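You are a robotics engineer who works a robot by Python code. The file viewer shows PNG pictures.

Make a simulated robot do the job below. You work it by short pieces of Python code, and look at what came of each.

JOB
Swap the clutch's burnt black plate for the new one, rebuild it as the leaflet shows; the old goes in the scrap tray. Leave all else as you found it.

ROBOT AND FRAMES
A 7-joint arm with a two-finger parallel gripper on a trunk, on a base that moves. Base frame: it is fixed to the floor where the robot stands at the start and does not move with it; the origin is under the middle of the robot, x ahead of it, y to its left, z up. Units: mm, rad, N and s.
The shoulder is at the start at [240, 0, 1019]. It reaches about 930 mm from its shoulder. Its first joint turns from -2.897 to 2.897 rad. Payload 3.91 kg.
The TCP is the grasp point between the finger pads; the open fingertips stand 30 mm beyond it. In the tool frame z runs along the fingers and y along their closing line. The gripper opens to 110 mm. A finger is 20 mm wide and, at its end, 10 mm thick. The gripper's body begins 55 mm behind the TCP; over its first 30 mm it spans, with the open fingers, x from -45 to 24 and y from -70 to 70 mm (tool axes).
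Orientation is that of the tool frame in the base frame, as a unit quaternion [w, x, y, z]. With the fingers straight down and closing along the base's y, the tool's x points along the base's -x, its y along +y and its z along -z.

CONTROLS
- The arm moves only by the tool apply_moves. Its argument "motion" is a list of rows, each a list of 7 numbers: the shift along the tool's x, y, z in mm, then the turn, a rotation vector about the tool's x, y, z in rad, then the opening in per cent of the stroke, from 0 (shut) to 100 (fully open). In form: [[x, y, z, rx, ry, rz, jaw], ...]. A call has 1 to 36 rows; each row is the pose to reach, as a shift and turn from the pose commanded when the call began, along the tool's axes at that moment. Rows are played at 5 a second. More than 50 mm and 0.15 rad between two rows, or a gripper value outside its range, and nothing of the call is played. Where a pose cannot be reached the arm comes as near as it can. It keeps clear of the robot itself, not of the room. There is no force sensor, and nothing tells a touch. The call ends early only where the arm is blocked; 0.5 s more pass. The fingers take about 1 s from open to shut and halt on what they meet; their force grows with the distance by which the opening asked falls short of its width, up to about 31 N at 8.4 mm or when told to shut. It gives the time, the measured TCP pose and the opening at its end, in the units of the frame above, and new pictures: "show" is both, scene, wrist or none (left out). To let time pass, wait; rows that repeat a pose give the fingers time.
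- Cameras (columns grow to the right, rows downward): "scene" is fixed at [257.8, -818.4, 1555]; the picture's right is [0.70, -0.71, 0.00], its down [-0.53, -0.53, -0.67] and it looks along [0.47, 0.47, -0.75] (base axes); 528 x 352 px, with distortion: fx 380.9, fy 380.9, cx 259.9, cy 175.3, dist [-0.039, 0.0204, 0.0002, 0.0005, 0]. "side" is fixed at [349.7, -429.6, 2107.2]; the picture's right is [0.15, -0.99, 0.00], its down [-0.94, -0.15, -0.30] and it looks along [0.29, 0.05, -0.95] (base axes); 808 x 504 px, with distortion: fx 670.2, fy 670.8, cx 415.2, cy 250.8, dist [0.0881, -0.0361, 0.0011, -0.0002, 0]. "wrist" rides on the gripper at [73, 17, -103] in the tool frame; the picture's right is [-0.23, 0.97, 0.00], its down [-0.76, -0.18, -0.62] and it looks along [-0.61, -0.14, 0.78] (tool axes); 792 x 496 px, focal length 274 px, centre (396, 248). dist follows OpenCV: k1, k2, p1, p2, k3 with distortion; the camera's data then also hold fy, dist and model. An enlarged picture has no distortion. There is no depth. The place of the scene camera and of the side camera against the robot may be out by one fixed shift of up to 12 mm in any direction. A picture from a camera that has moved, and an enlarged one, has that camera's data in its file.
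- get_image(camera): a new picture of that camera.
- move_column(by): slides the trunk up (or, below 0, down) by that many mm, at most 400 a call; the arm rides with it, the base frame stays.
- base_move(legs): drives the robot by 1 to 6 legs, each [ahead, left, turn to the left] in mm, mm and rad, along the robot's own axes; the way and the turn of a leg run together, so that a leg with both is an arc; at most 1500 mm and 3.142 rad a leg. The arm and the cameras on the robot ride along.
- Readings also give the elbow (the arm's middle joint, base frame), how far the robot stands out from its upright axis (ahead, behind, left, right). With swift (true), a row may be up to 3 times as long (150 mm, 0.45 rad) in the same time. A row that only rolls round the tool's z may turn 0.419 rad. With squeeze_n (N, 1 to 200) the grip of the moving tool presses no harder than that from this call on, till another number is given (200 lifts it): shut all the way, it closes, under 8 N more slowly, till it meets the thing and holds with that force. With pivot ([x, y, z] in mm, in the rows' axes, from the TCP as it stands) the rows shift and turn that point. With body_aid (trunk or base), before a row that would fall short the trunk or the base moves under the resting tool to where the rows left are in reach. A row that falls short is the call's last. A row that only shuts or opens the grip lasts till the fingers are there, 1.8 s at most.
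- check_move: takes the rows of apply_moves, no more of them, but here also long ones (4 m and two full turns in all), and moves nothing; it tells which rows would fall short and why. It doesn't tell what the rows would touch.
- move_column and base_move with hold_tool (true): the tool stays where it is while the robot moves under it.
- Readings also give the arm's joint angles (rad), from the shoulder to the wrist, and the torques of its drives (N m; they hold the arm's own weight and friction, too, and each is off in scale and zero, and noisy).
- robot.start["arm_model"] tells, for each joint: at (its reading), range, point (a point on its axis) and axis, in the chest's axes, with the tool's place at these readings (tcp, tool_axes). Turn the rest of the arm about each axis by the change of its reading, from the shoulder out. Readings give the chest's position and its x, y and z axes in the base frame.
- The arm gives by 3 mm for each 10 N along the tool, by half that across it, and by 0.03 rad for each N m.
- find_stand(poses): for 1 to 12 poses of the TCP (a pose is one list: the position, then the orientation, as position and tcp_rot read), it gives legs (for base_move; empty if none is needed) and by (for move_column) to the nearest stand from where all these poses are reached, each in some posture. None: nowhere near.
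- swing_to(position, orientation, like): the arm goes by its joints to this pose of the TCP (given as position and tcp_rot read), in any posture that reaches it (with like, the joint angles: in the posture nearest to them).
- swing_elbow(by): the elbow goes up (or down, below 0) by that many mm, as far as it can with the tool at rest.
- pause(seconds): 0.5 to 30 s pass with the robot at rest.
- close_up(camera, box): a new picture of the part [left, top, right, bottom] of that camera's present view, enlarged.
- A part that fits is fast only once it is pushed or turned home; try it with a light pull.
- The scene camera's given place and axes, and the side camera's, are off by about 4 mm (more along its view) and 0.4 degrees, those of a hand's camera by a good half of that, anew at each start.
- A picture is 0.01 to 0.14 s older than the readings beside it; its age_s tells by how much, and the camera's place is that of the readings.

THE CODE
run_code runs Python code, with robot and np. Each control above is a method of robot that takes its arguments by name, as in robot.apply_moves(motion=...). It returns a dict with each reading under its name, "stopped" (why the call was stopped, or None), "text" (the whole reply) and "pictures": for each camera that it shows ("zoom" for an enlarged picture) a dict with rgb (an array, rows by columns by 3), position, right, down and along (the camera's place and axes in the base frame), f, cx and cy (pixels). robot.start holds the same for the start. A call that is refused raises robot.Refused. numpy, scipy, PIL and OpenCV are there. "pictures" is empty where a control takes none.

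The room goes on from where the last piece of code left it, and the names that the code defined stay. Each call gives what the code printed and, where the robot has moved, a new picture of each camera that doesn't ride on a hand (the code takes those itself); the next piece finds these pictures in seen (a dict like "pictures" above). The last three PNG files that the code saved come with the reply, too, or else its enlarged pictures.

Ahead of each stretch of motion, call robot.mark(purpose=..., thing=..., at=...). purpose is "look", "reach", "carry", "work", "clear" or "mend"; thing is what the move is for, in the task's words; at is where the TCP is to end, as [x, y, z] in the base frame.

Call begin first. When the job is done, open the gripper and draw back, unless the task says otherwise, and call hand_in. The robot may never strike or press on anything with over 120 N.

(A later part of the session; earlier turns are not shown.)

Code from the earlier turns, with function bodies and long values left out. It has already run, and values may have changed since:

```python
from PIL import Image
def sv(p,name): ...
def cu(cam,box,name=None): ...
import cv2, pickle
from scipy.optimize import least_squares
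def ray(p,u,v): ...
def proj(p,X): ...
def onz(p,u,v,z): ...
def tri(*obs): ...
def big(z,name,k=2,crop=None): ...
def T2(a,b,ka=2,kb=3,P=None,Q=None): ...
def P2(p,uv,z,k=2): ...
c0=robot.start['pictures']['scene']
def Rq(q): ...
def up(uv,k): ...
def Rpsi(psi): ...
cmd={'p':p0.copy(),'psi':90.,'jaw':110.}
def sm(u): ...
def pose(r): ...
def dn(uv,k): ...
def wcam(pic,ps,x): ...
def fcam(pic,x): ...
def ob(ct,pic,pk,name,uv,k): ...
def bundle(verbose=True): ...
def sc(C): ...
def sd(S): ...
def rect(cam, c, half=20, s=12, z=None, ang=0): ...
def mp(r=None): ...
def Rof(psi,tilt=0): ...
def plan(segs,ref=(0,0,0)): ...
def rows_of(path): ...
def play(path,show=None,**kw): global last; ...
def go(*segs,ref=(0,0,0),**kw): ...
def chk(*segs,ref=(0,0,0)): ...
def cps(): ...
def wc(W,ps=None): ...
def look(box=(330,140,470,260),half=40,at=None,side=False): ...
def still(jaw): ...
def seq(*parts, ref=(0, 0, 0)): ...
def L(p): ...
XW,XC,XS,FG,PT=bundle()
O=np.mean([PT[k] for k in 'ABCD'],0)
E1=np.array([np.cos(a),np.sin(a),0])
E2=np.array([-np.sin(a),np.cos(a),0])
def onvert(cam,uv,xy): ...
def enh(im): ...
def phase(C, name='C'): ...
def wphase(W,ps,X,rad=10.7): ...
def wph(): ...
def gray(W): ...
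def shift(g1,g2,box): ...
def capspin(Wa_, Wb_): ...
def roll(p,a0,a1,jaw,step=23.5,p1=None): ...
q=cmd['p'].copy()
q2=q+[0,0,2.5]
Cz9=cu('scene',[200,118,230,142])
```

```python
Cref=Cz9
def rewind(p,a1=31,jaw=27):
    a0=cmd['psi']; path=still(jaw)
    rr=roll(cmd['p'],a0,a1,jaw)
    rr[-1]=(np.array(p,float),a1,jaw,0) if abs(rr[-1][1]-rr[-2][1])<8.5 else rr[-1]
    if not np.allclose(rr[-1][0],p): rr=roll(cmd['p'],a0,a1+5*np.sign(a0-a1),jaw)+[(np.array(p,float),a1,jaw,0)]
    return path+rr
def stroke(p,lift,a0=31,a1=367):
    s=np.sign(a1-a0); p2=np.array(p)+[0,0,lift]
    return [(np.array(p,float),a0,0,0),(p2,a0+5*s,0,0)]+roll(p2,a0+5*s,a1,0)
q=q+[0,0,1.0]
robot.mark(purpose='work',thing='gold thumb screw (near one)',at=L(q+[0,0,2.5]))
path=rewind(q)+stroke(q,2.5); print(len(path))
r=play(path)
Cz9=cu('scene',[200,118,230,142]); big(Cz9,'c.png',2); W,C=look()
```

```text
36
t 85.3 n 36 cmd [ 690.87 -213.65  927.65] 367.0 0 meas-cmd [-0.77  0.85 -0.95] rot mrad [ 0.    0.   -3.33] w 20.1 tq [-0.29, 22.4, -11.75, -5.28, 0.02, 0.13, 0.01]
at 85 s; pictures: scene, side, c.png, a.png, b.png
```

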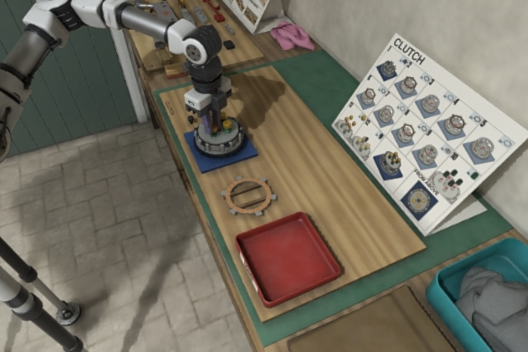

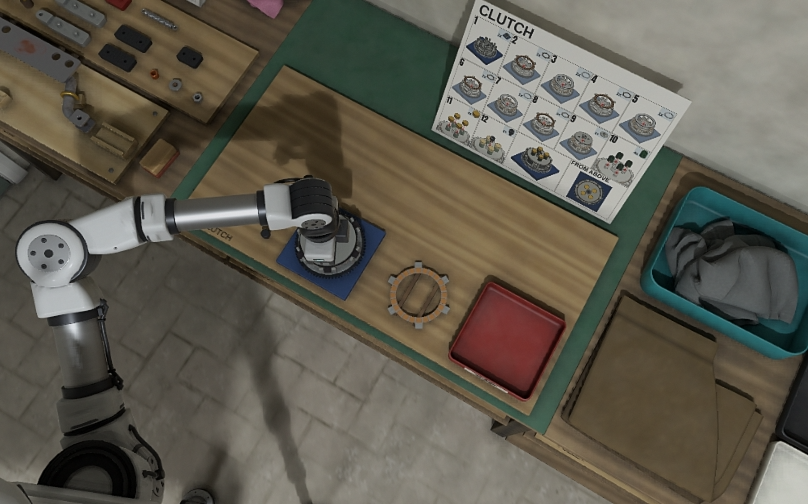

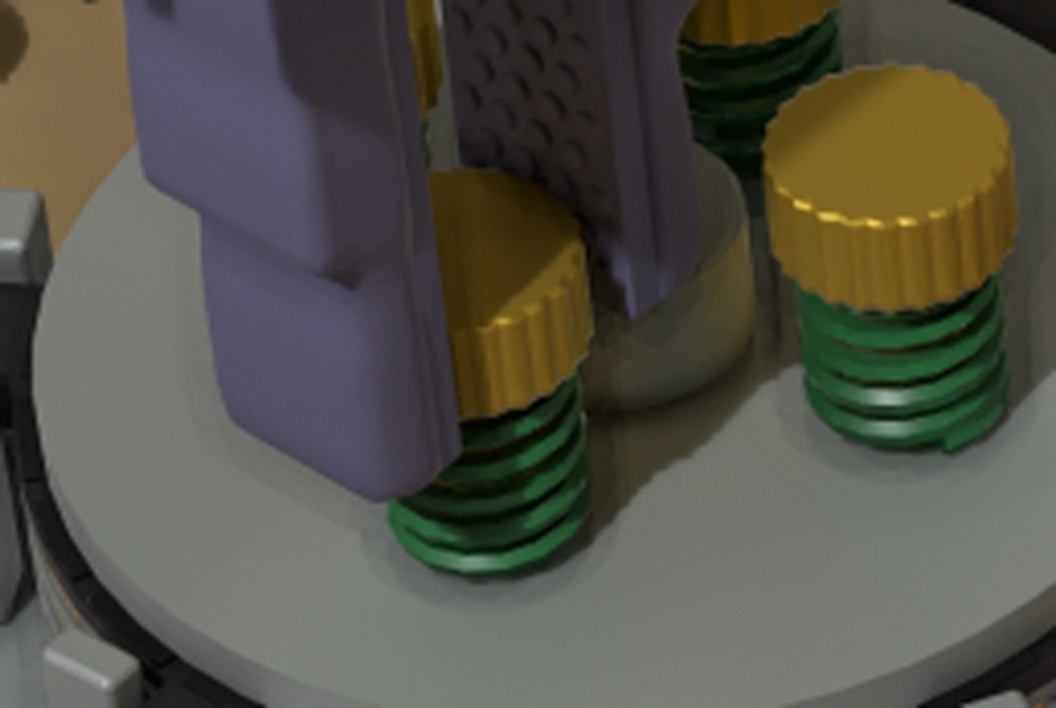

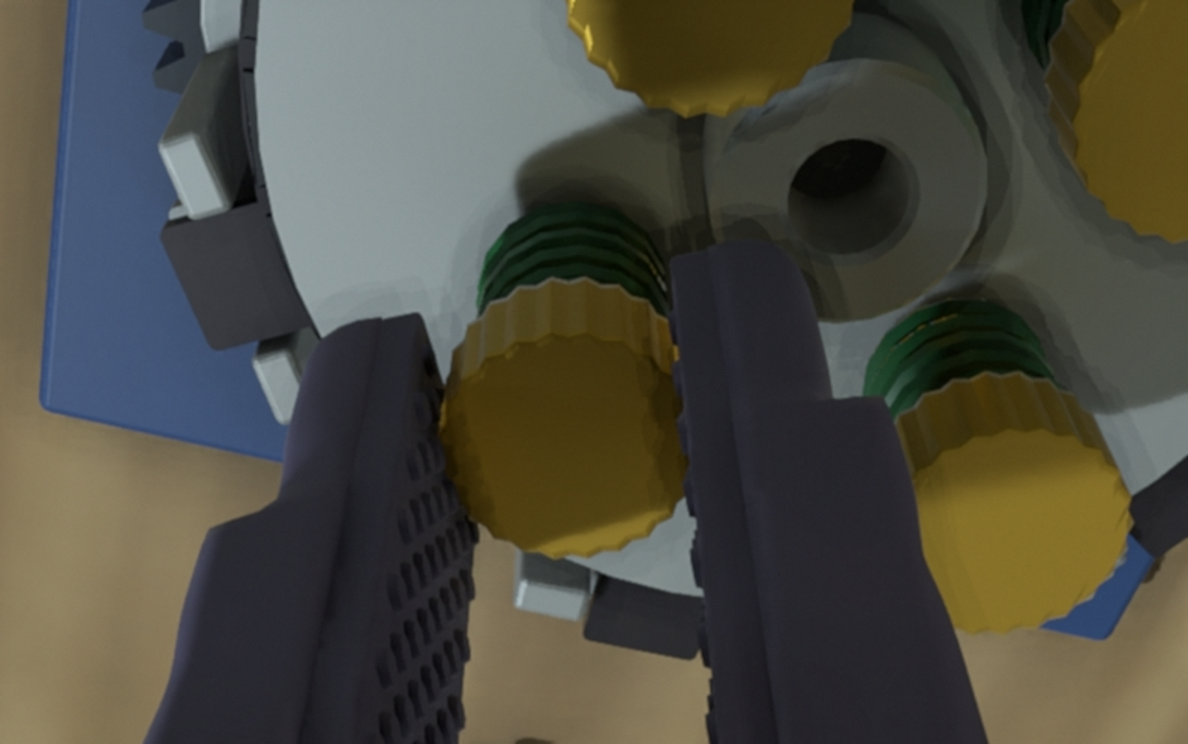

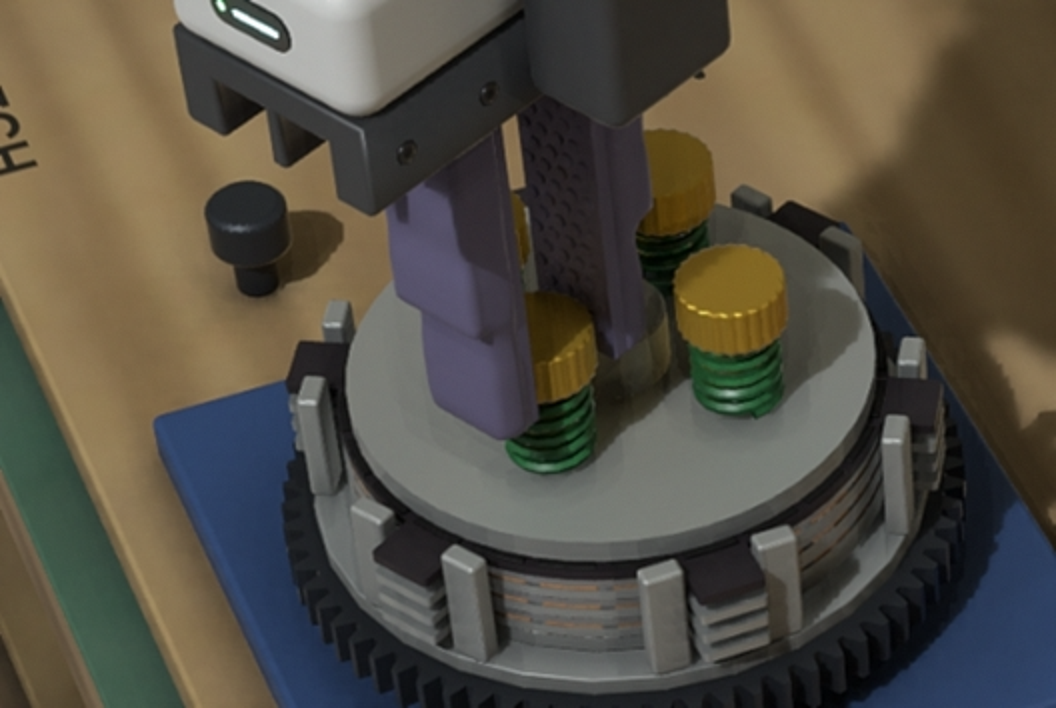

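```python
def rise(C0,C1,box):
    a=C0['rgb'].astype(np.float32); b=C1['rgb'].astype(np.float32)
    x0,y0,x1,y1=box; T=a[y0:y1,x0:x1]; m=30
    S=b[max(y0-m,0):y1+m,x0-8:x1+8]; R=cv2.matchTemplate(S,T,cv2.TM_CCOEFF_NORMED); j,i=np.unravel_index(R.argmax(),R.shape)
    d=0.5*(R[j-1,i]-R[j+1,i])/(R[j-1,i]-2*R[j,i]+R[j+1,i]) if 0<j<R.shape[0]-1 else 0
    dy=max(y0-m,0)+j+d-y0
    k=np.diff(proj(sc(C0),[PT['C'],PT['C']+[0,0,1]]),axis=0)[0,1]
    return round(float(dy/k),2),round(float(R.max()),3)
FB=(85,95,230,240)
print(rise(Cref,Cz9,FB))
turnC=765
for k in range(3):
    Cp=Cz9; q=q+[0,0,0.95]
    robot.mark(purpose='work',thing='gold thumb screw (near one)',at=L(q+[0,0,2.5]))
    r=play(rewind(q)+stroke(q,2.5)); turnC+=336
    Cz9=cu('scene',[200,118,230,142]); d=rise(Cp,Cz9,FB); print(turnC,d)
    if d[0]>1.7: break
big(Cz9,'c.png',2); W,C=look()
```

```text
(1.29, 0.997)
t 94.1 n 36 cmd [ 690.87 -213.65  928.6 ] 367.0 0 meas-cmd [-1.77 -0.75 -2.1 ] rot mrad [ 1.32  1.5  -3.33] w 20.4 tq [-0.72, 22.31, -11.78, -4.73, 0.0, 0.09, 0.0] 
1101 (0.96, 0.997)
t 103.0 n 36 cmd [ 690.87 -213.65  929.55] 367.0 0 meas-cmd [-0.37  0.55 -0.95] rot mrad [ 0.    0.   -3.33] w 20.2 tq [-0.45, 21.12, -10.54, -4.6, -0.13, 0.31, -0.06] 
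1437 (1.36, 0.997)
t 111.9 n 36 cmd [ 690.87 -213.65  930.5 ] 367.0 0 meas-cmd [-0.47  1.45 -0.6 ] rot mrad [ 0.17 -2.82 -0.51] w 20.3 tq [-1.02, 19.55, -9.6, -3.27, 0.02, 0.1, 0.06] 
1773 (2.47, 0.995)
at 112 s; pictures: scene, side, c.png, a.png, b.png
```

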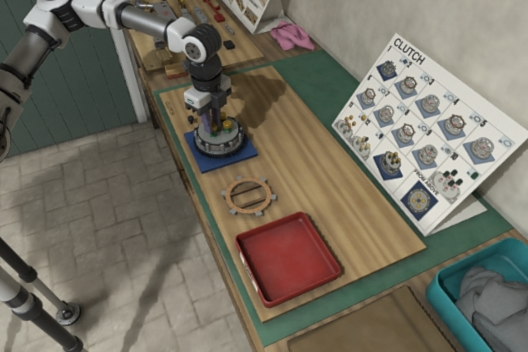

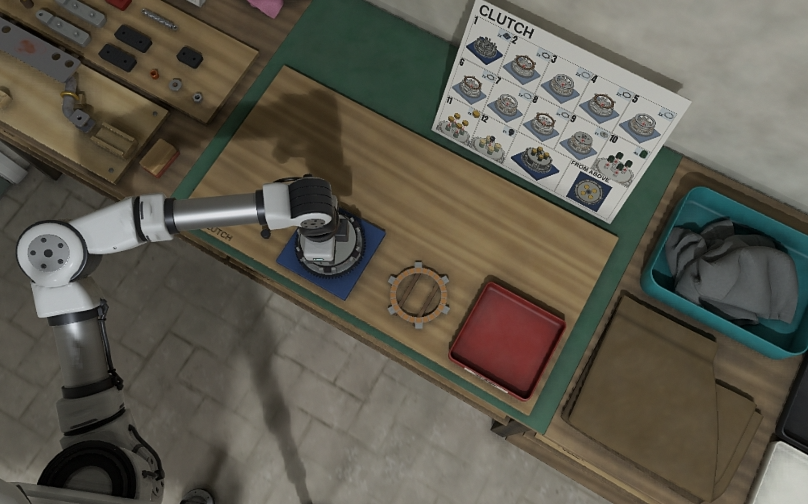

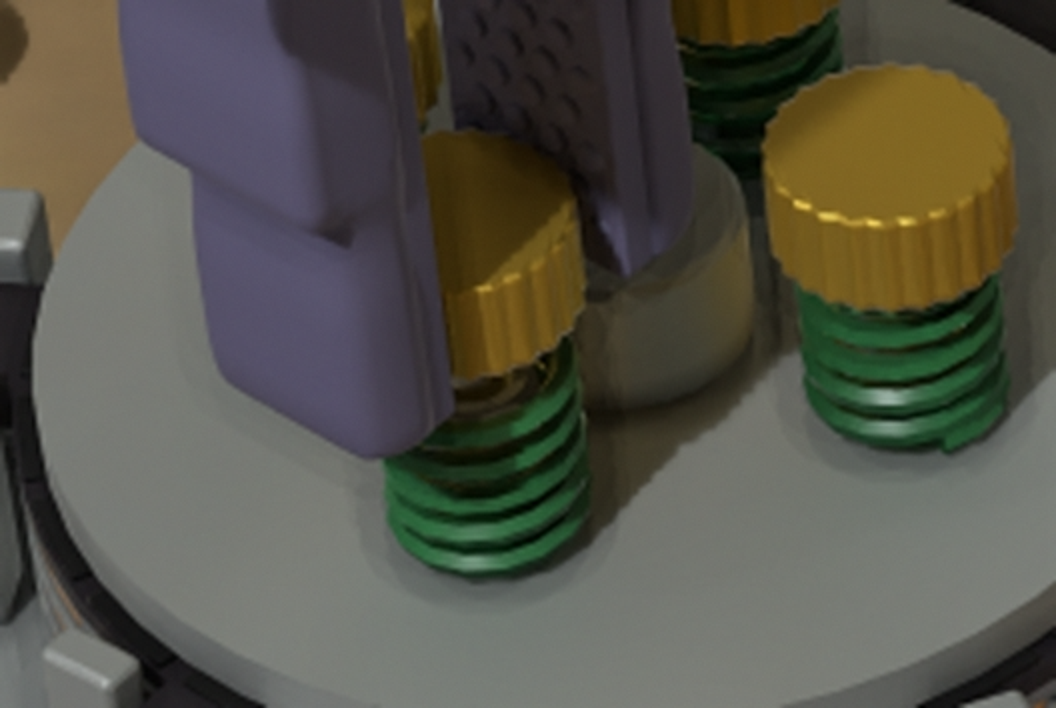

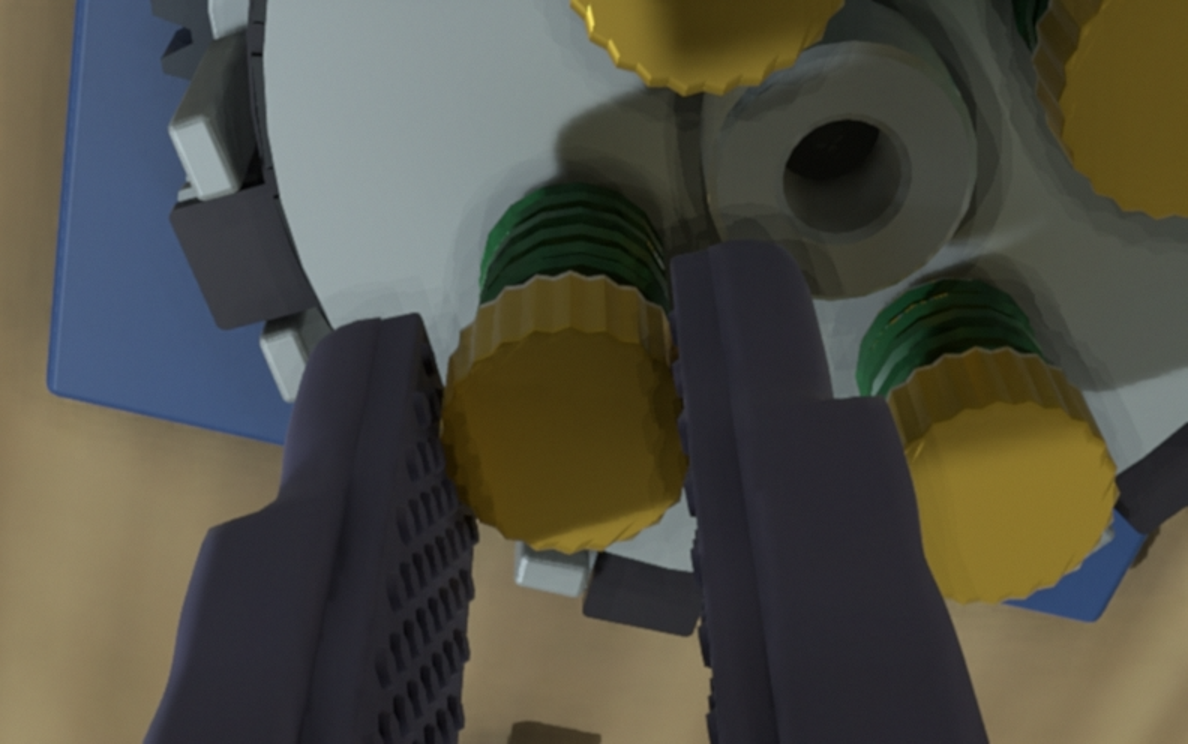

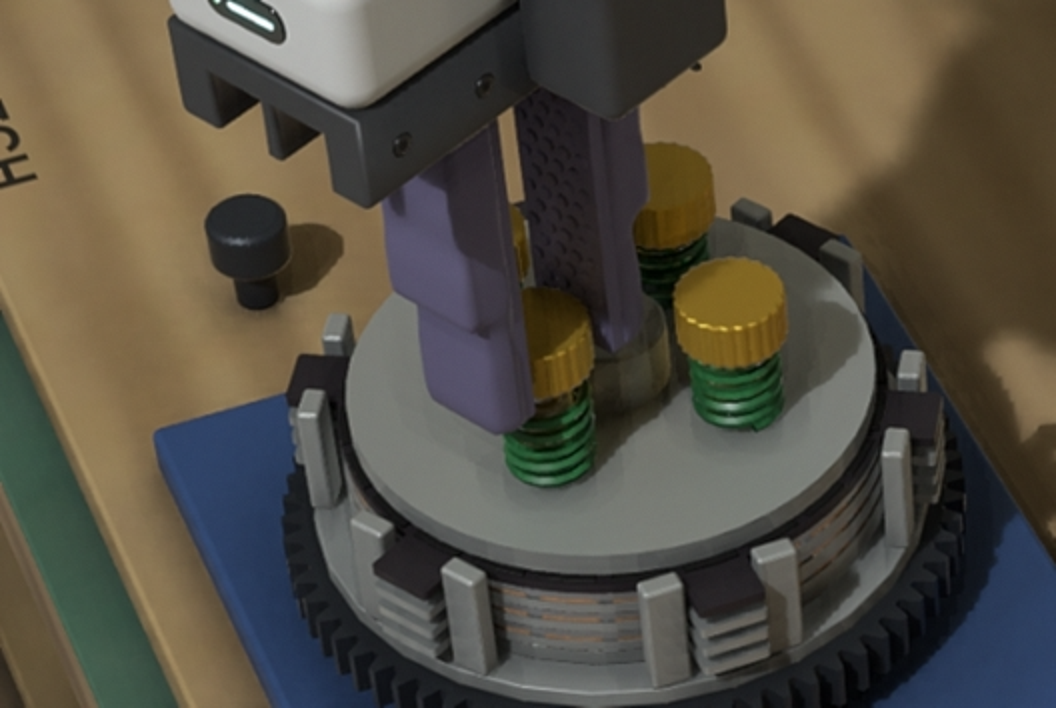

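```python
def EB(e1,e2,z): return np.r_[(O+e1*E1+e2*E2)[:2],z]
SCR={'D':(115,35),'A':(115,-10),'B':(115,-55),'C':(115,-100)}
def arc(p1,ztop,psi=None,nup=4,nx=None,ndown=None,jaw=None,ovu=1,ovd=2,jd=1):
    p0_=cmd['p']; d=np.linalg.norm((np.array(p1)-p0_)[:2])
    nx=nx or max(int(np.ceil(d*1.5/36)),4); dz=ztop-p1[2]; ndown=ndown or max(int(np.ceil(dz*1.5/24)),3)
    mid=dict(p=np.r_[p1[:2],ztop],n=nx,ov=ovu)
    if psi is not None: mid['psi']=psi
    if jaw is not None: mid.update(jaw=jaw,jd=jd)
    return [dict(p=np.r_[p0_[:2],ztop],n=nup),mid,dict(p=np.array(p1,float),n=ndown,ov=ovd)]
def show_path(path): print(np.array([np.r_[(e[0]-O)@E1,(e[0]-O)@E2,e[0][2],e[1],e[2]] for e in path]))
hv=EB(*SCR['C'],868)
path=plan(arc(hv,962,psi=323,nx=8,ovd=3)); show_path(path)
robot.mark(purpose='carry',thing='gold thumb screw (near one)',at=L(hv+[0,0,-11]))
r=play(path)
Wc,Cc,Sc=look(half=20,side=True)
```

```text
[[ -19.91  -19.38  935.42  367.      0.  ]
 [ -19.91  -19.38  946.25  367.      0.  ]
 [ -19.91  -19.38  957.08  367.      0.  ]
 [ -14.12  -22.85  962.    365.11    0.  ]
 [   1.17  -31.98  962.    360.12    0.  ]
 [  22.77  -44.89  962.    353.08    0.  ]
 [  47.54  -59.69  962.    345.      0.  ]
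 [  72.31  -74.49  962.    336.92    0.  ]
 [  93.92  -87.4   955.04  329.88    0.  ]
 [ 109.2   -96.54  937.63  324.89    0.  ]
 [ 115.   -100.    915.    323.      0.  ]
 [ 115.   -100.    892.37  323.      0.  ]
 [ 115.   -100.    874.96  323.      0.  ]
 [ 115.   -100.    868.    323.      0.  ]]
t 115.0 n 14 cmd [ 788.55 -336.78  868.  ] 323.0 0.0 meas-cmd [-0.15 -0.02 -0.5 ] rot mrad [-1.78  3.58  4.06] w 20.3 tq [-1.14, 27.36, -9.21, -1.66, -0.06, 0.18, -0.04]
at 115 s; pictures: scene, side, a.png, b.png, c.png
```

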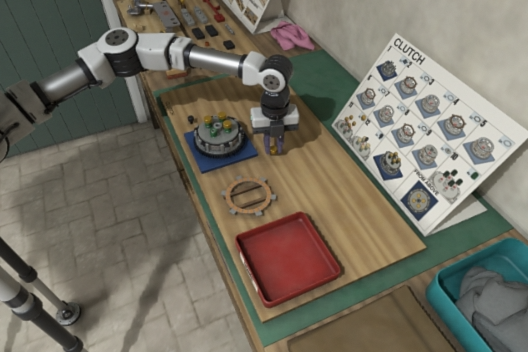

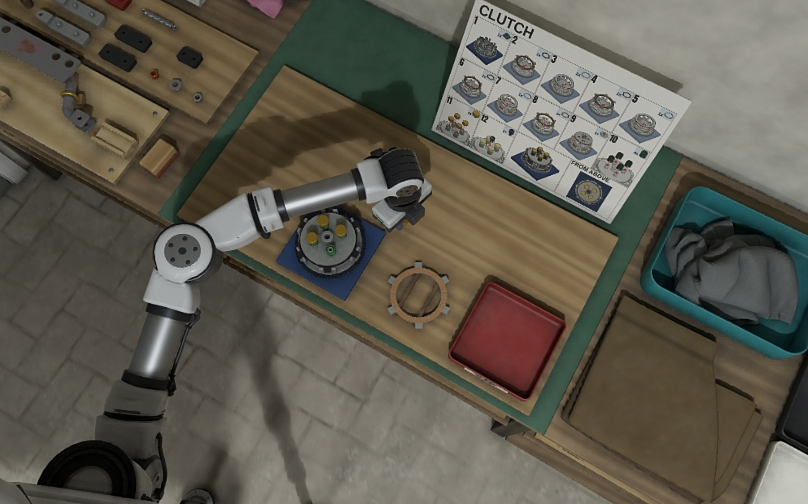

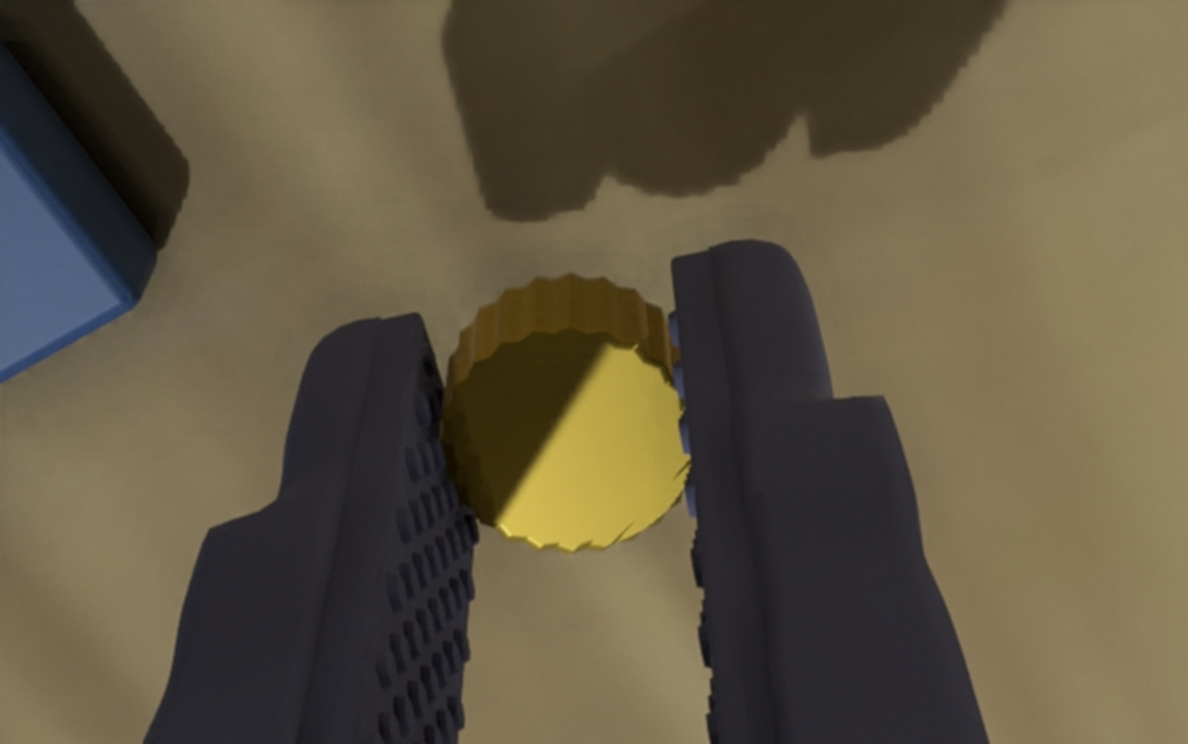

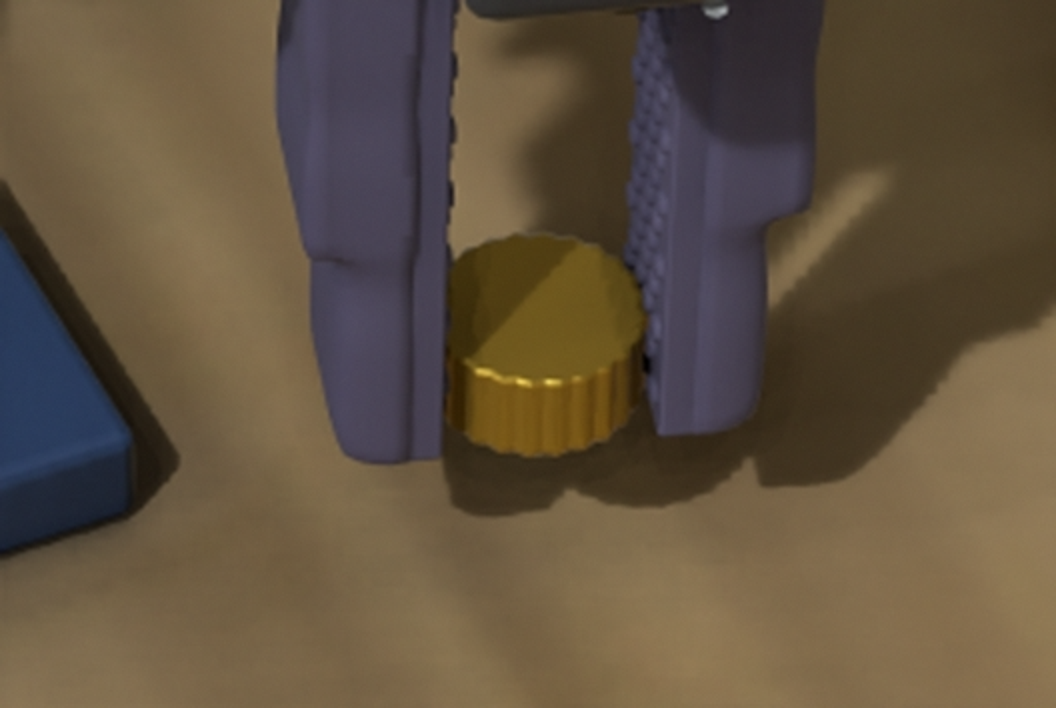

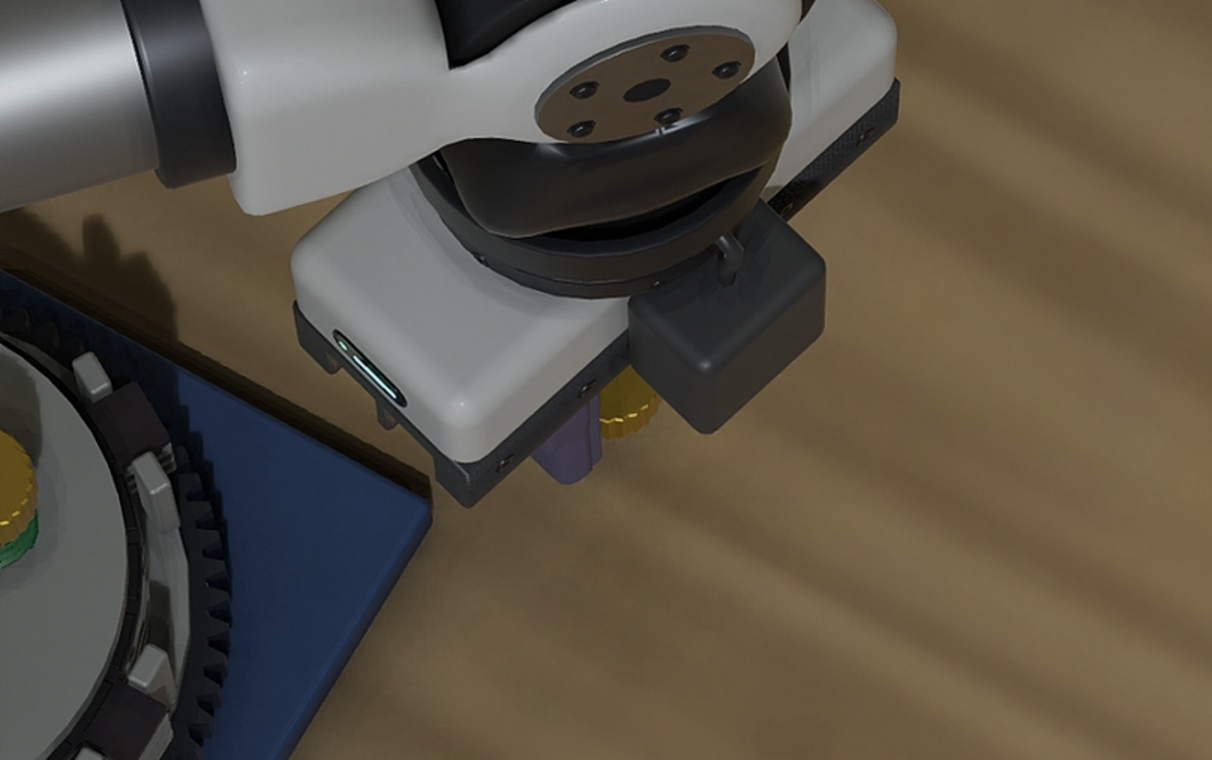

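```python
Xt,e=tri((sc(Cc),*dn((546,308),2)),(wc(Wc),*dn((571,440),1.5))); print('top',Xt,e,Xt-cmd['p'])
o,d=ray(sc(Cc),*dn((546,308),2)); h=-d[:2]/np.linalg.norm(d[:2]); print('elev',np.degrees(np.arcsin(-d[2])))
front=Xt+np.r_[h*10.9,0]
print('front top',onvert(sc(Cc),dn((541,382),2),front),'front bottom',onvert(sc(Cc),dn((543,456),2),front))
print('base corner',tri((sc(Cc),*dn((130,437),2)),(wc(Wc),*dn((133,305),1.5))),PT['br'])
Sx=cu('side',[305,222,355,262]); Cx=cu('scene',[198,118,232,142]); big(Sx,'a.png',1.5); big(Cx,'b.png',2)
```

```text
top [ 788.35 -337.05  847.02] [0.07, 0.07] [ -0.2   -0.27 -20.98]
elev 44.04551991436568
front top [ 780.08 -344.15  847.46] front bottom [ 780.39 -344.49  837.24]
base corner (array([ 762.53, -304.54,  824.28]), [0.12, 0.12]) [ 762.07 -304.65  824.59]
at 115 s; pictures: a.png, b.png
```

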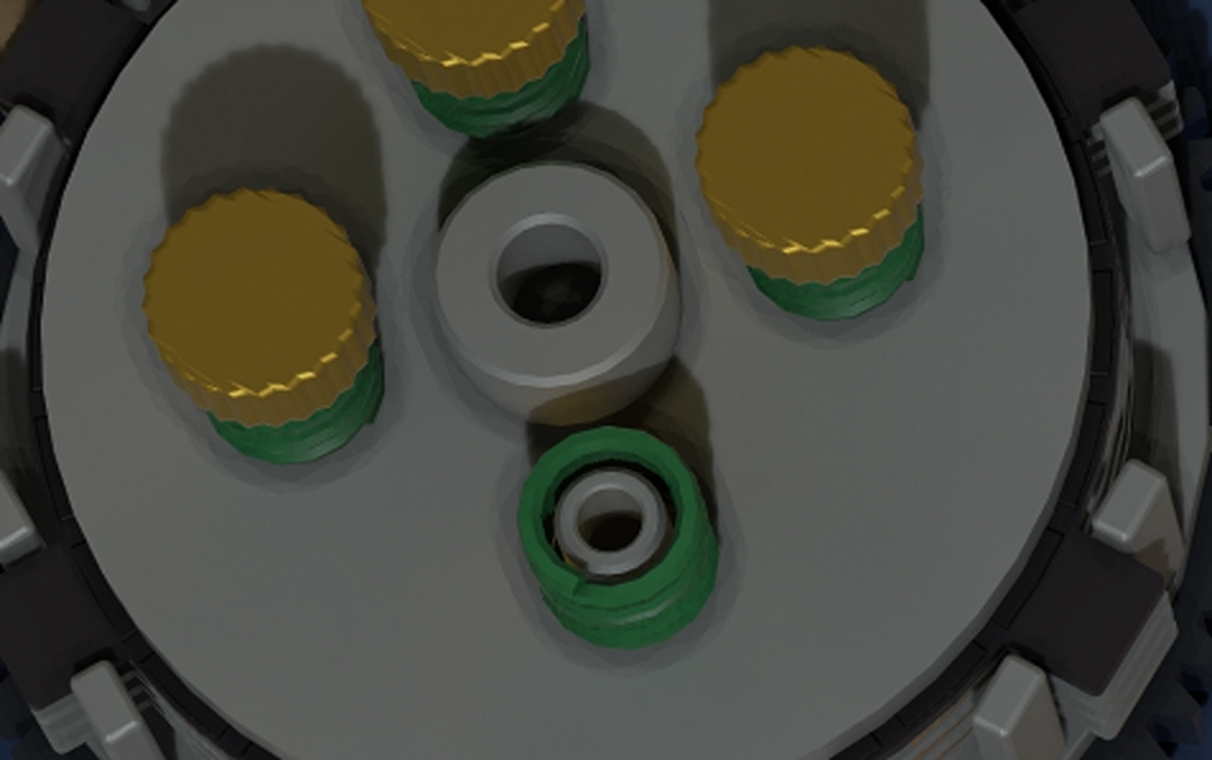

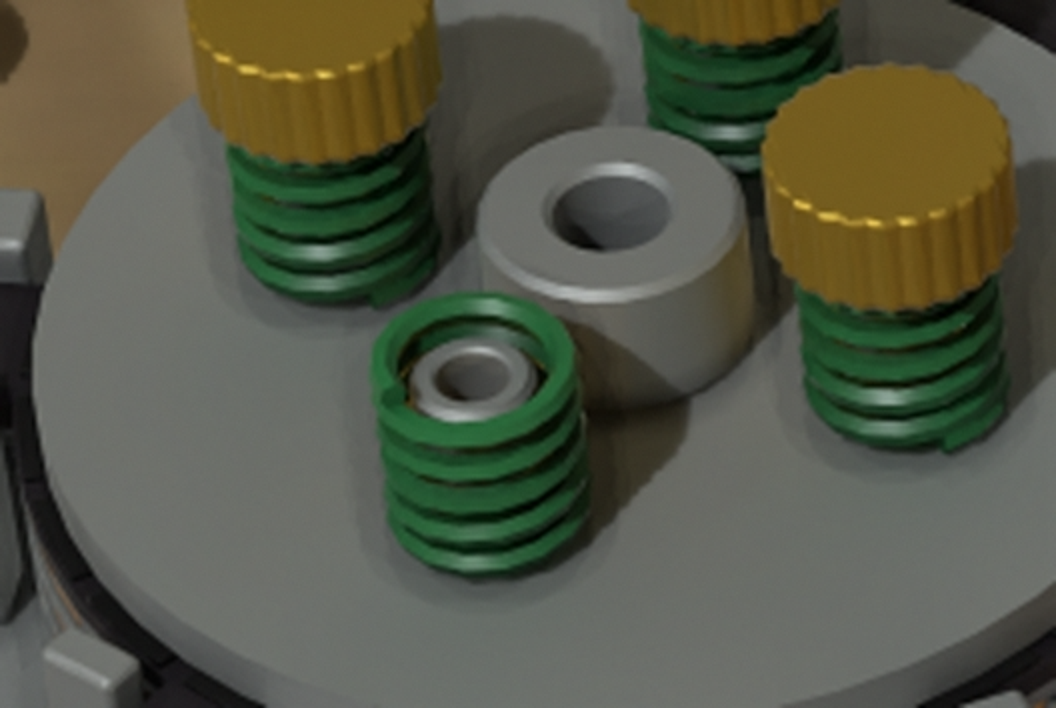

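```python
setC=hv+[0,0,-15.5]
robot.mark(purpose='carry',thing='gold thumb screw (near one)',at=L(setC))
r=go(dict(p=setC,n=4))
Wc,Cc=look(half=20)
```

```text
t 116.1 n 4 cmd [ 788.55 -336.78  852.5 ] 323.0 0.0 meas-cmd [-0.95  0.78  0.  ] rot mrad [-0.89  1.79  4.06] w 20.3 tq [-0.22, 26.51, -8.71, -2.25, -0.12, 0.16, 0.04]
at 116 s; pictures: scene, side, a.png, b.png
```

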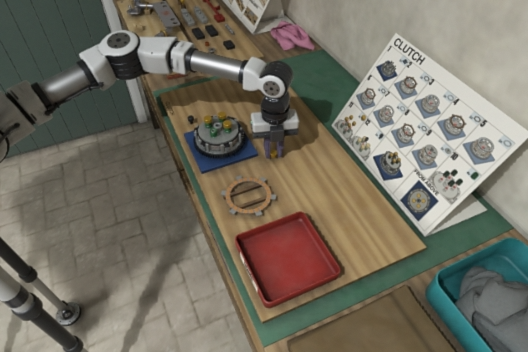

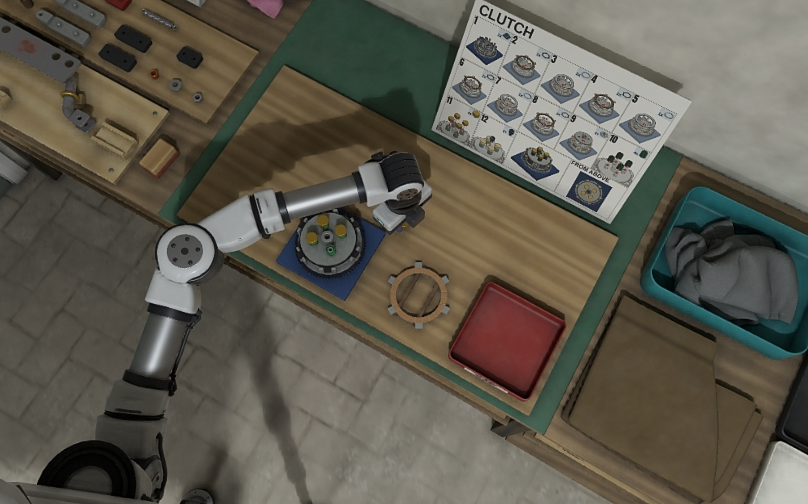

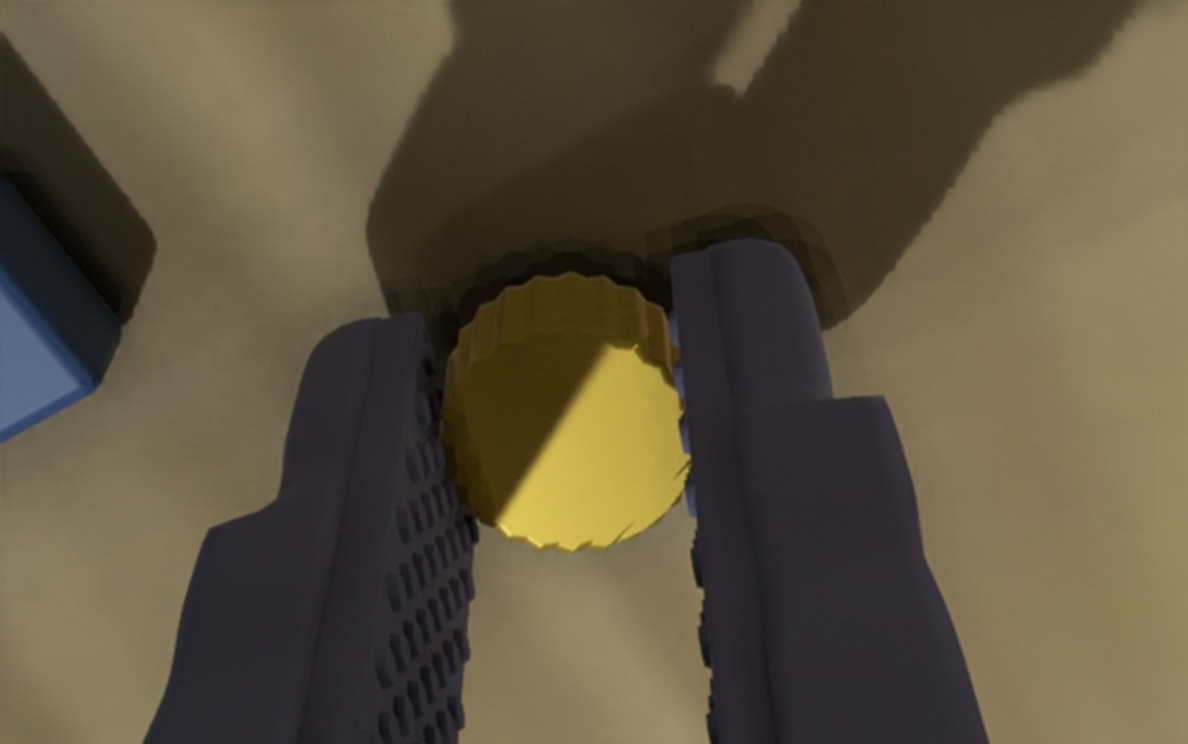

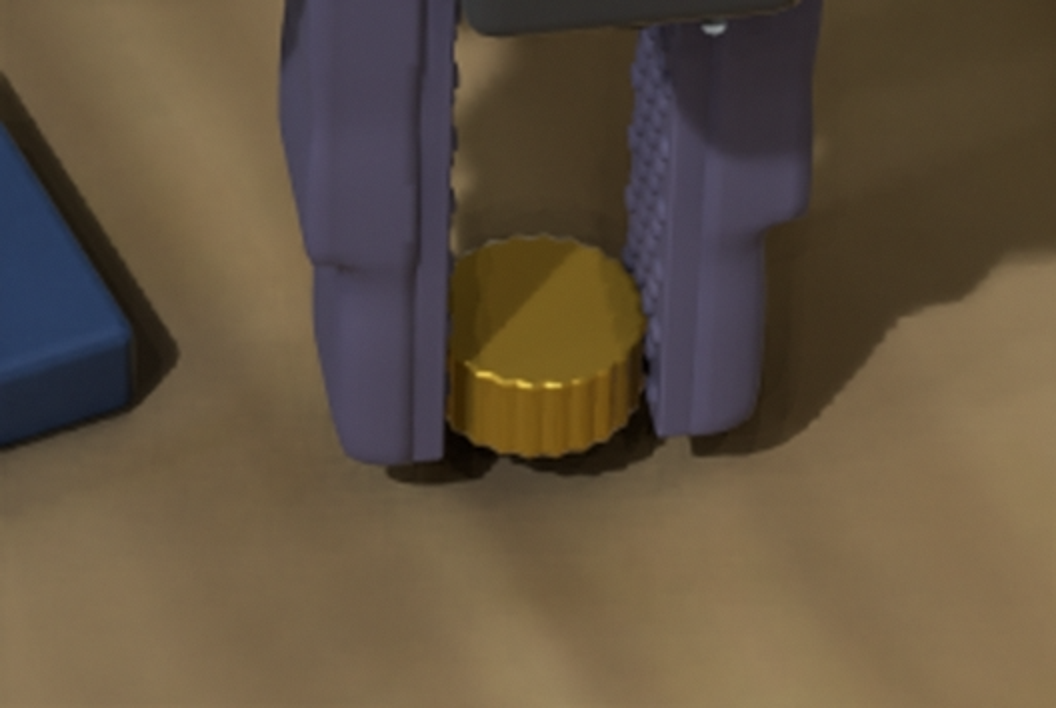

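```python
print(onvert(sc(Cc),dn((546,310.5),2),Xt),onvert(sc(Cc),dn((545,458),2),front))
print('base corner',tri((sc(Cc),*dn((130,331),2)),(wc(Wc),*dn((95,387),1.5))),PT['br'])
```

```text
[ 788.57 -337.29  831.94] [ 780.8  -344.94  822.  ]
base corner (array([ 762.4 , -304.57,  824.39]), [0.05, 0.05]) [ 762.07 -304.65  824.59]
at 116 s; pictures: none, as the robot has not moved
```

```python
C_a=Cc
setC=setC+[0,0,-1.5]
robot.mark(purpose='carry',thing='gold thumb screw (near one)',at=L(setC))
r=go(dict(p=setC,n=1))
def same(cam,Cold):
    return None
c=proj(sc(c0),hv+[0,0,-15.5-30])[0]; bx=[int(c[0]-20),int(c[1]-20*.66),int(c[0]+20),int(c[1]+20*.66)]
C_b=cu('scene',bx); print(C_a['cx'],C_b['cx'],C_a['cy'],C_b['cy'],rise(C_a,C_b,(228,120,320,228)))
```

```text
t 116.5 n 1 cmd [ 788.55 -336.78  851.  ] 323.0 0.0 meas-cmd [-0.95  0.78  1.5 ] rot mrad [-0.89  1.79  4.06] w 20.3 tq [-0.94, 24.91, -8.25, -1.31, -0.03, -0.09, 0.04] 
90.7 90.7 458.1 458.1 (-0.02, 0.998)
at 117 s; pictures: scene, side, 191_zoom.png
```

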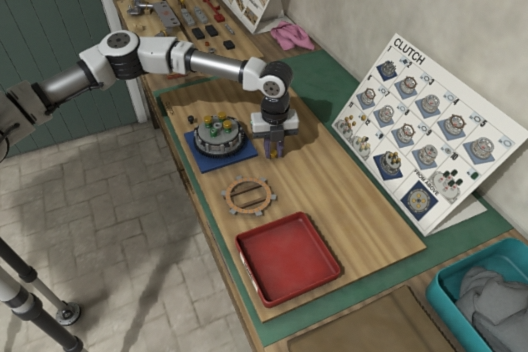

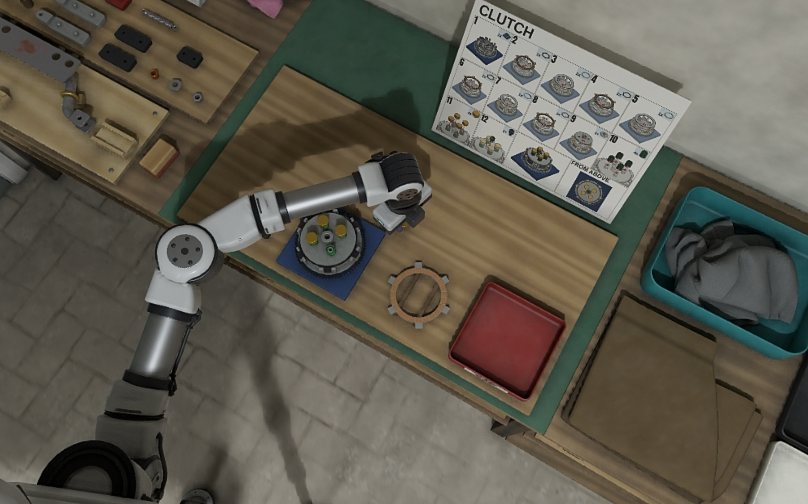

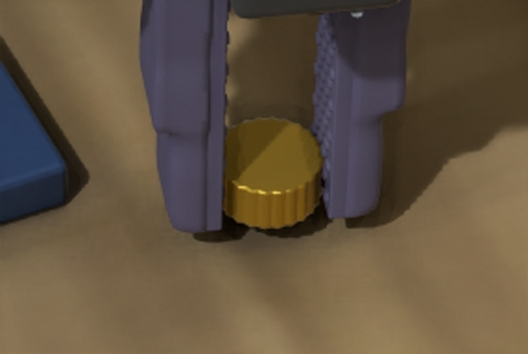

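```python
setC=setC+[0,0,1.6]
robot.mark(purpose='clear',thing='gold thumb screw (near one)',at=L(setC))
r=play(seq([dict(p=setC,n=1)],27))
Wc,Cc=look(half=20)
```

```text
t 117.4 n 2 cmd [ 788.55 -336.78  852.6 ] 323.0 0.0 meas-cmd [-0.95  0.78 -0.2 ] rot mrad [-0.89  1.79  4.06] w 27.2 tq [-0.77, 26.48, -9.13, -2.05, -0.09, 0.2, 0.04]
at 117 s; pictures: scene, side, a.png, b.png
```

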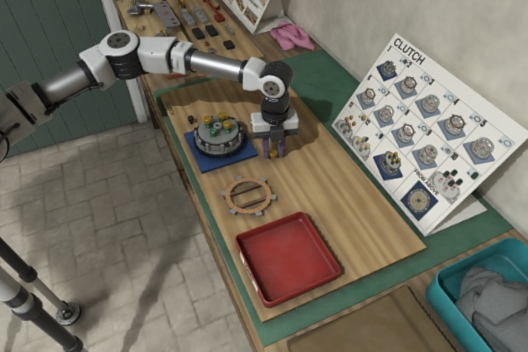

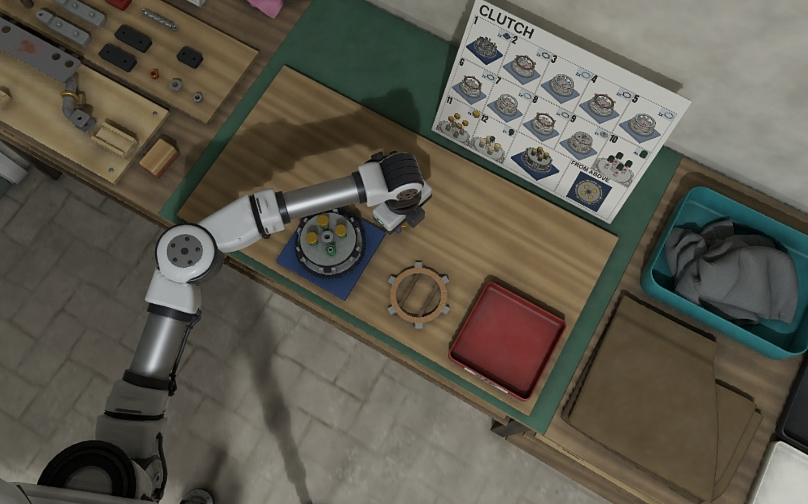

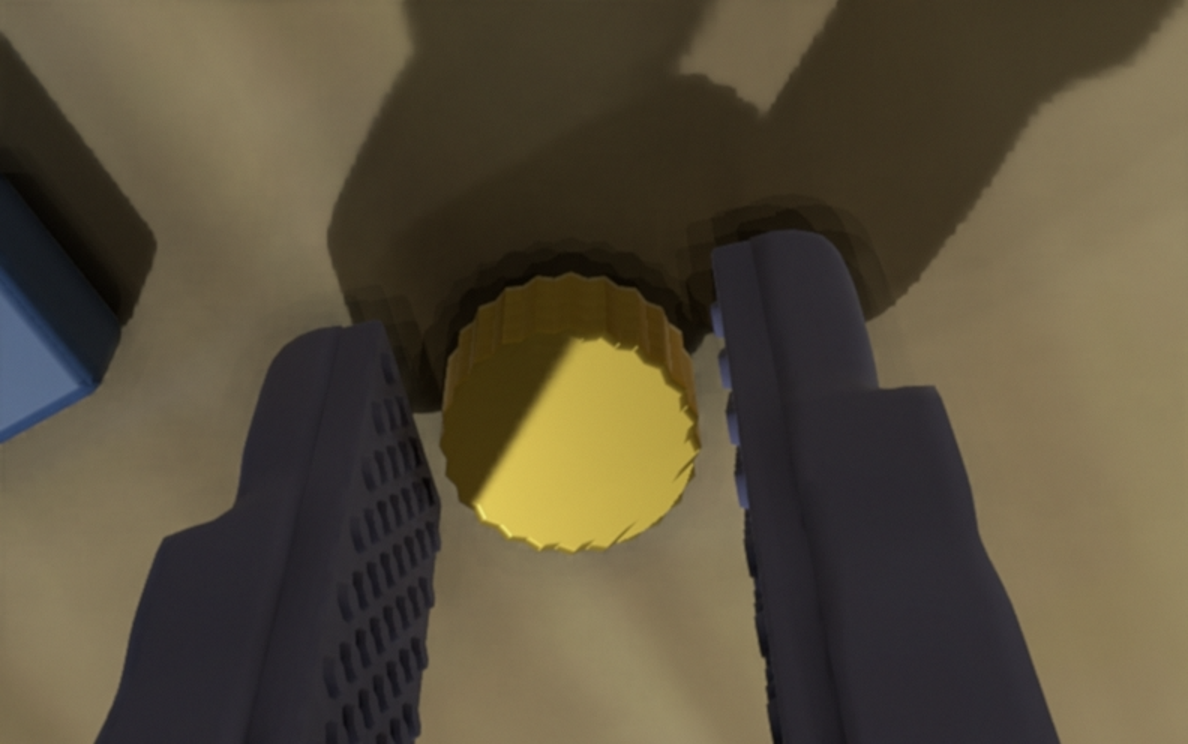

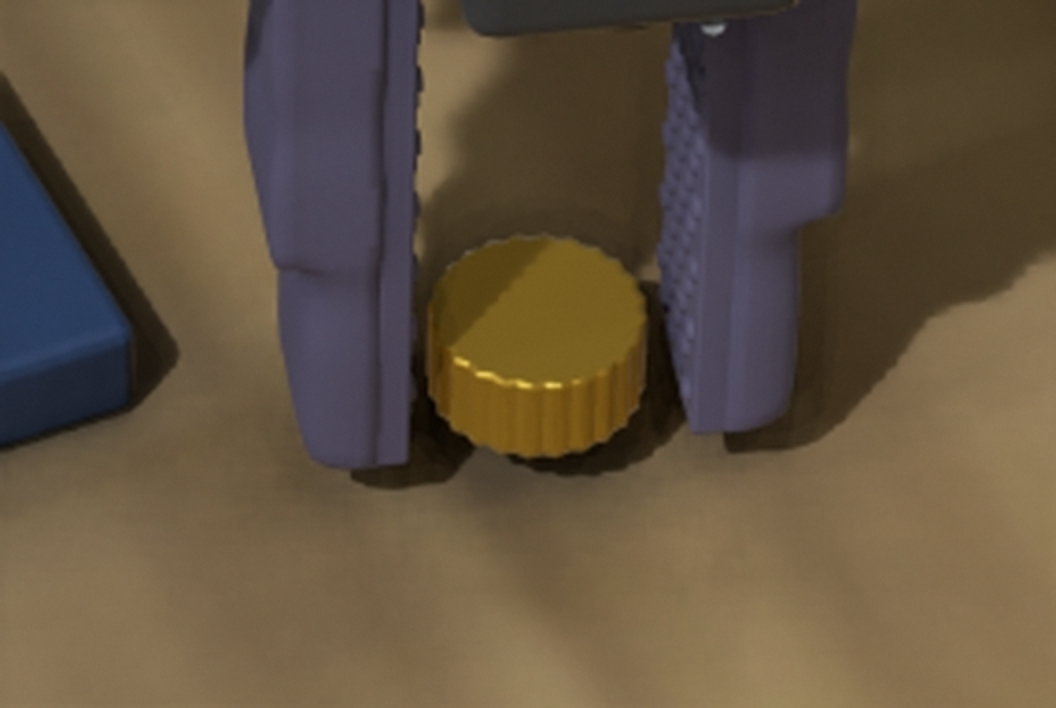

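```python
PARK={'sC':(setC.copy(),323)}
def gold(W):
    im=W['rgb'].astype(np.float32); s=im.sum(2)+20
    return (im[...,0]-im[...,2])/s, (im[...,0]-im[...,1])/s
def fit_cyl(cam,X,r,h,score,free_z=False,search=2.0,draw=None,minjump=0.25,bad=None):
    # silhouette fit of an upright cylinder with top centre X; score is high on the thing
    X=np.array(X,float); out=None
    for it in range(3):
        v=cam['position']-X; az=np.arctan2(v[1],v[0]); th=np.radians(np.arange(0,360,3.))
        near=np.cos(th-az)>0; dz=np.where(near,-h,0.); ok=np.abs(np.cos(th-az))>0.2
        u=np.stack([np.cos(th),np.sin(th),0*th],1); rr=np.arange(-search,search,0.05)
        P=X+u[:,None,:]*(r+rr)[None,:,None]; P[...,2]+=dz[:,None]
        uv=proj(cam,P.reshape(-1,3)).reshape(len(th),-1,2).astype(np.float32)
        S=cv2.remap(score,uv[...,0],uv[...,1],cv2.INTER_LINEAR,borderValue=np.nan)
        g=cv2.GaussianBlur(-np.gradient(S,axis=1),(0,0),sigmaX=2,sigmaY=0.01)
        g=np.nan_to_num(g); j=g.argmax(1); idx=np.arange(len(th))
        jump=S[idx,np.clip(j-8,0,len(rr)-1)]-S[idx,np.clip(j+8,0,len(rr)-1)]
        ok&=(jump>minjump)&(j>2)&(j<len(rr)-3)
        if bad is not None:
            B=cv2.remap(bad,uv[...,0],uv[...,1],cv2.INTER_LINEAR); ok&=B[idx,np.clip(j+10,0,len(rr)-1)]<0.5
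        E=uv[idx,j][ok]; dzz=dz[ok]
        rays=[ray(cam,*e) for e in E]; o=rays[0][0]; D=np.array([d for _,d in rays])
        def res(x):
            z=(x[2] if free_z else X[2])+dzz; Q=o+D*((z-o[2])/D[:,2])[:,None]
            return np.linalg.norm(Q[:,:2]-x[:2],axis=1)-r
        s=least_squares(res,X.copy(),loss='cauchy',f_scale=0.3); X[:2]=s.x[:2]
        if free_z: X[2]=s.x[2]
        search=max(search*0.6,1.0)
    e=res(s.x); n=near[ok]; t=th[ok]
    ph=np.sum((e-np.median(e))[np.abs(e)<0.8]*np.exp(1j*24*t[np.abs(e)<0.8]))
    if draw:
        im=cam['rgb'].copy()
        for q,ee in zip(E,e): cv2.circle(im,(int(round(q[0])),int(round(q[1]))),2,(255,0,0) if abs(ee)<0.5 else (0,0,255),-1)
        Image.fromarray(im).resize((im.shape[1]*3//2,im.shape[0]*3//2)).save(draw)
    return X,dict(n=int(ok.sum()),near=round(float(np.median(e[n])),2) if n.any() else None,far=round(float(np.median(e[~n])),2) if (~n).any() else None,rms=round(float(np.median(np.abs(e))),2),phase=round(float(np.degrees(np.angle(ph))/24),1))
def goldscore(W):
    a,b=gold(W); return (np.clip(a/0.25,0,1)*np.clip((b+0.02)/0.05,0,1)).astype(np.float32)
def purple(W):
    im=cv2.GaussianBlur(W['rgb'].astype(np.float32),(0,0),1); s=im.sum(2)+20
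    return (((im[...,2]-im[...,1])/s>0.025)&((im[...,0]-im[...,1])/s>-0.005)).astype(np.float32)
def findcap(W,X,draw=None,ps=None): return fit_cyl(wc(W,ps),X,10.65,10,goldscore(W),draw=draw,bad=purple(W))
gA=PT['A']+[0,0,20]
segs=[dict(p=np.r_[cmd['p'][:2],950],n=6),dict(p=np.r_[gA[:2],950],n=9,ov=2),dict(psi=52,n=17,ov=11),dict(p=gA+[0,0,14],n=3,ov=3)]
path=plan(segs); show_path(path)
print(robot.check_move(motion=rows_of(path+[(gA,a,27,0) for a in (40,30,22)]))['text'])
```

```text
[[ 115.   -100.    859.81  323.     27.  ]
 [ 115.   -100.    877.85  323.     27.  ]
 [ 115.   -100.    901.3   320.3    27.  ]
 [ 115.   -100.    924.75  312.63   27.  ]
 [ 111.73  -95.89  942.79  300.66   27.  ]
 [ 102.98  -84.87  950.    285.05   27.  ]
 [  90.31  -68.91  950.    266.46   27.  ]
 [  75.28  -49.99  950.    245.56   27.  ]
 [  59.47  -30.09  950.    223.     27.  ]
 [  44.45  -11.17  950.    199.44   27.  ]
 [  31.78    4.78  950.    175.56   27.  ]
 [  23.02   15.8   950.    152.     27.  ]
 [  19.76   19.91  950.    129.44   27.  ]
 [  19.76   19.91  950.    108.54   27.  ]
 [  19.76   19.91  950.     89.95   27.  ]
 [  19.76   19.91  950.     74.34   27.  ]
 [  19.76   19.91  946.8    62.37   27.  ]
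 [  19.76   19.91  940.86   54.7    27.  ]
 [  19.76   19.91  937.67   52.     27.  ]]
would fall short: row 22 (row 22: joint 7 at its end (1 is at the shoulder); short by 1.0 mm and 0.122 rad; another posture of the arm reaches the last pose; with body_aid the robot looks for a place from which the rows are in reach)
at 117 s; pictures: scene, side
```

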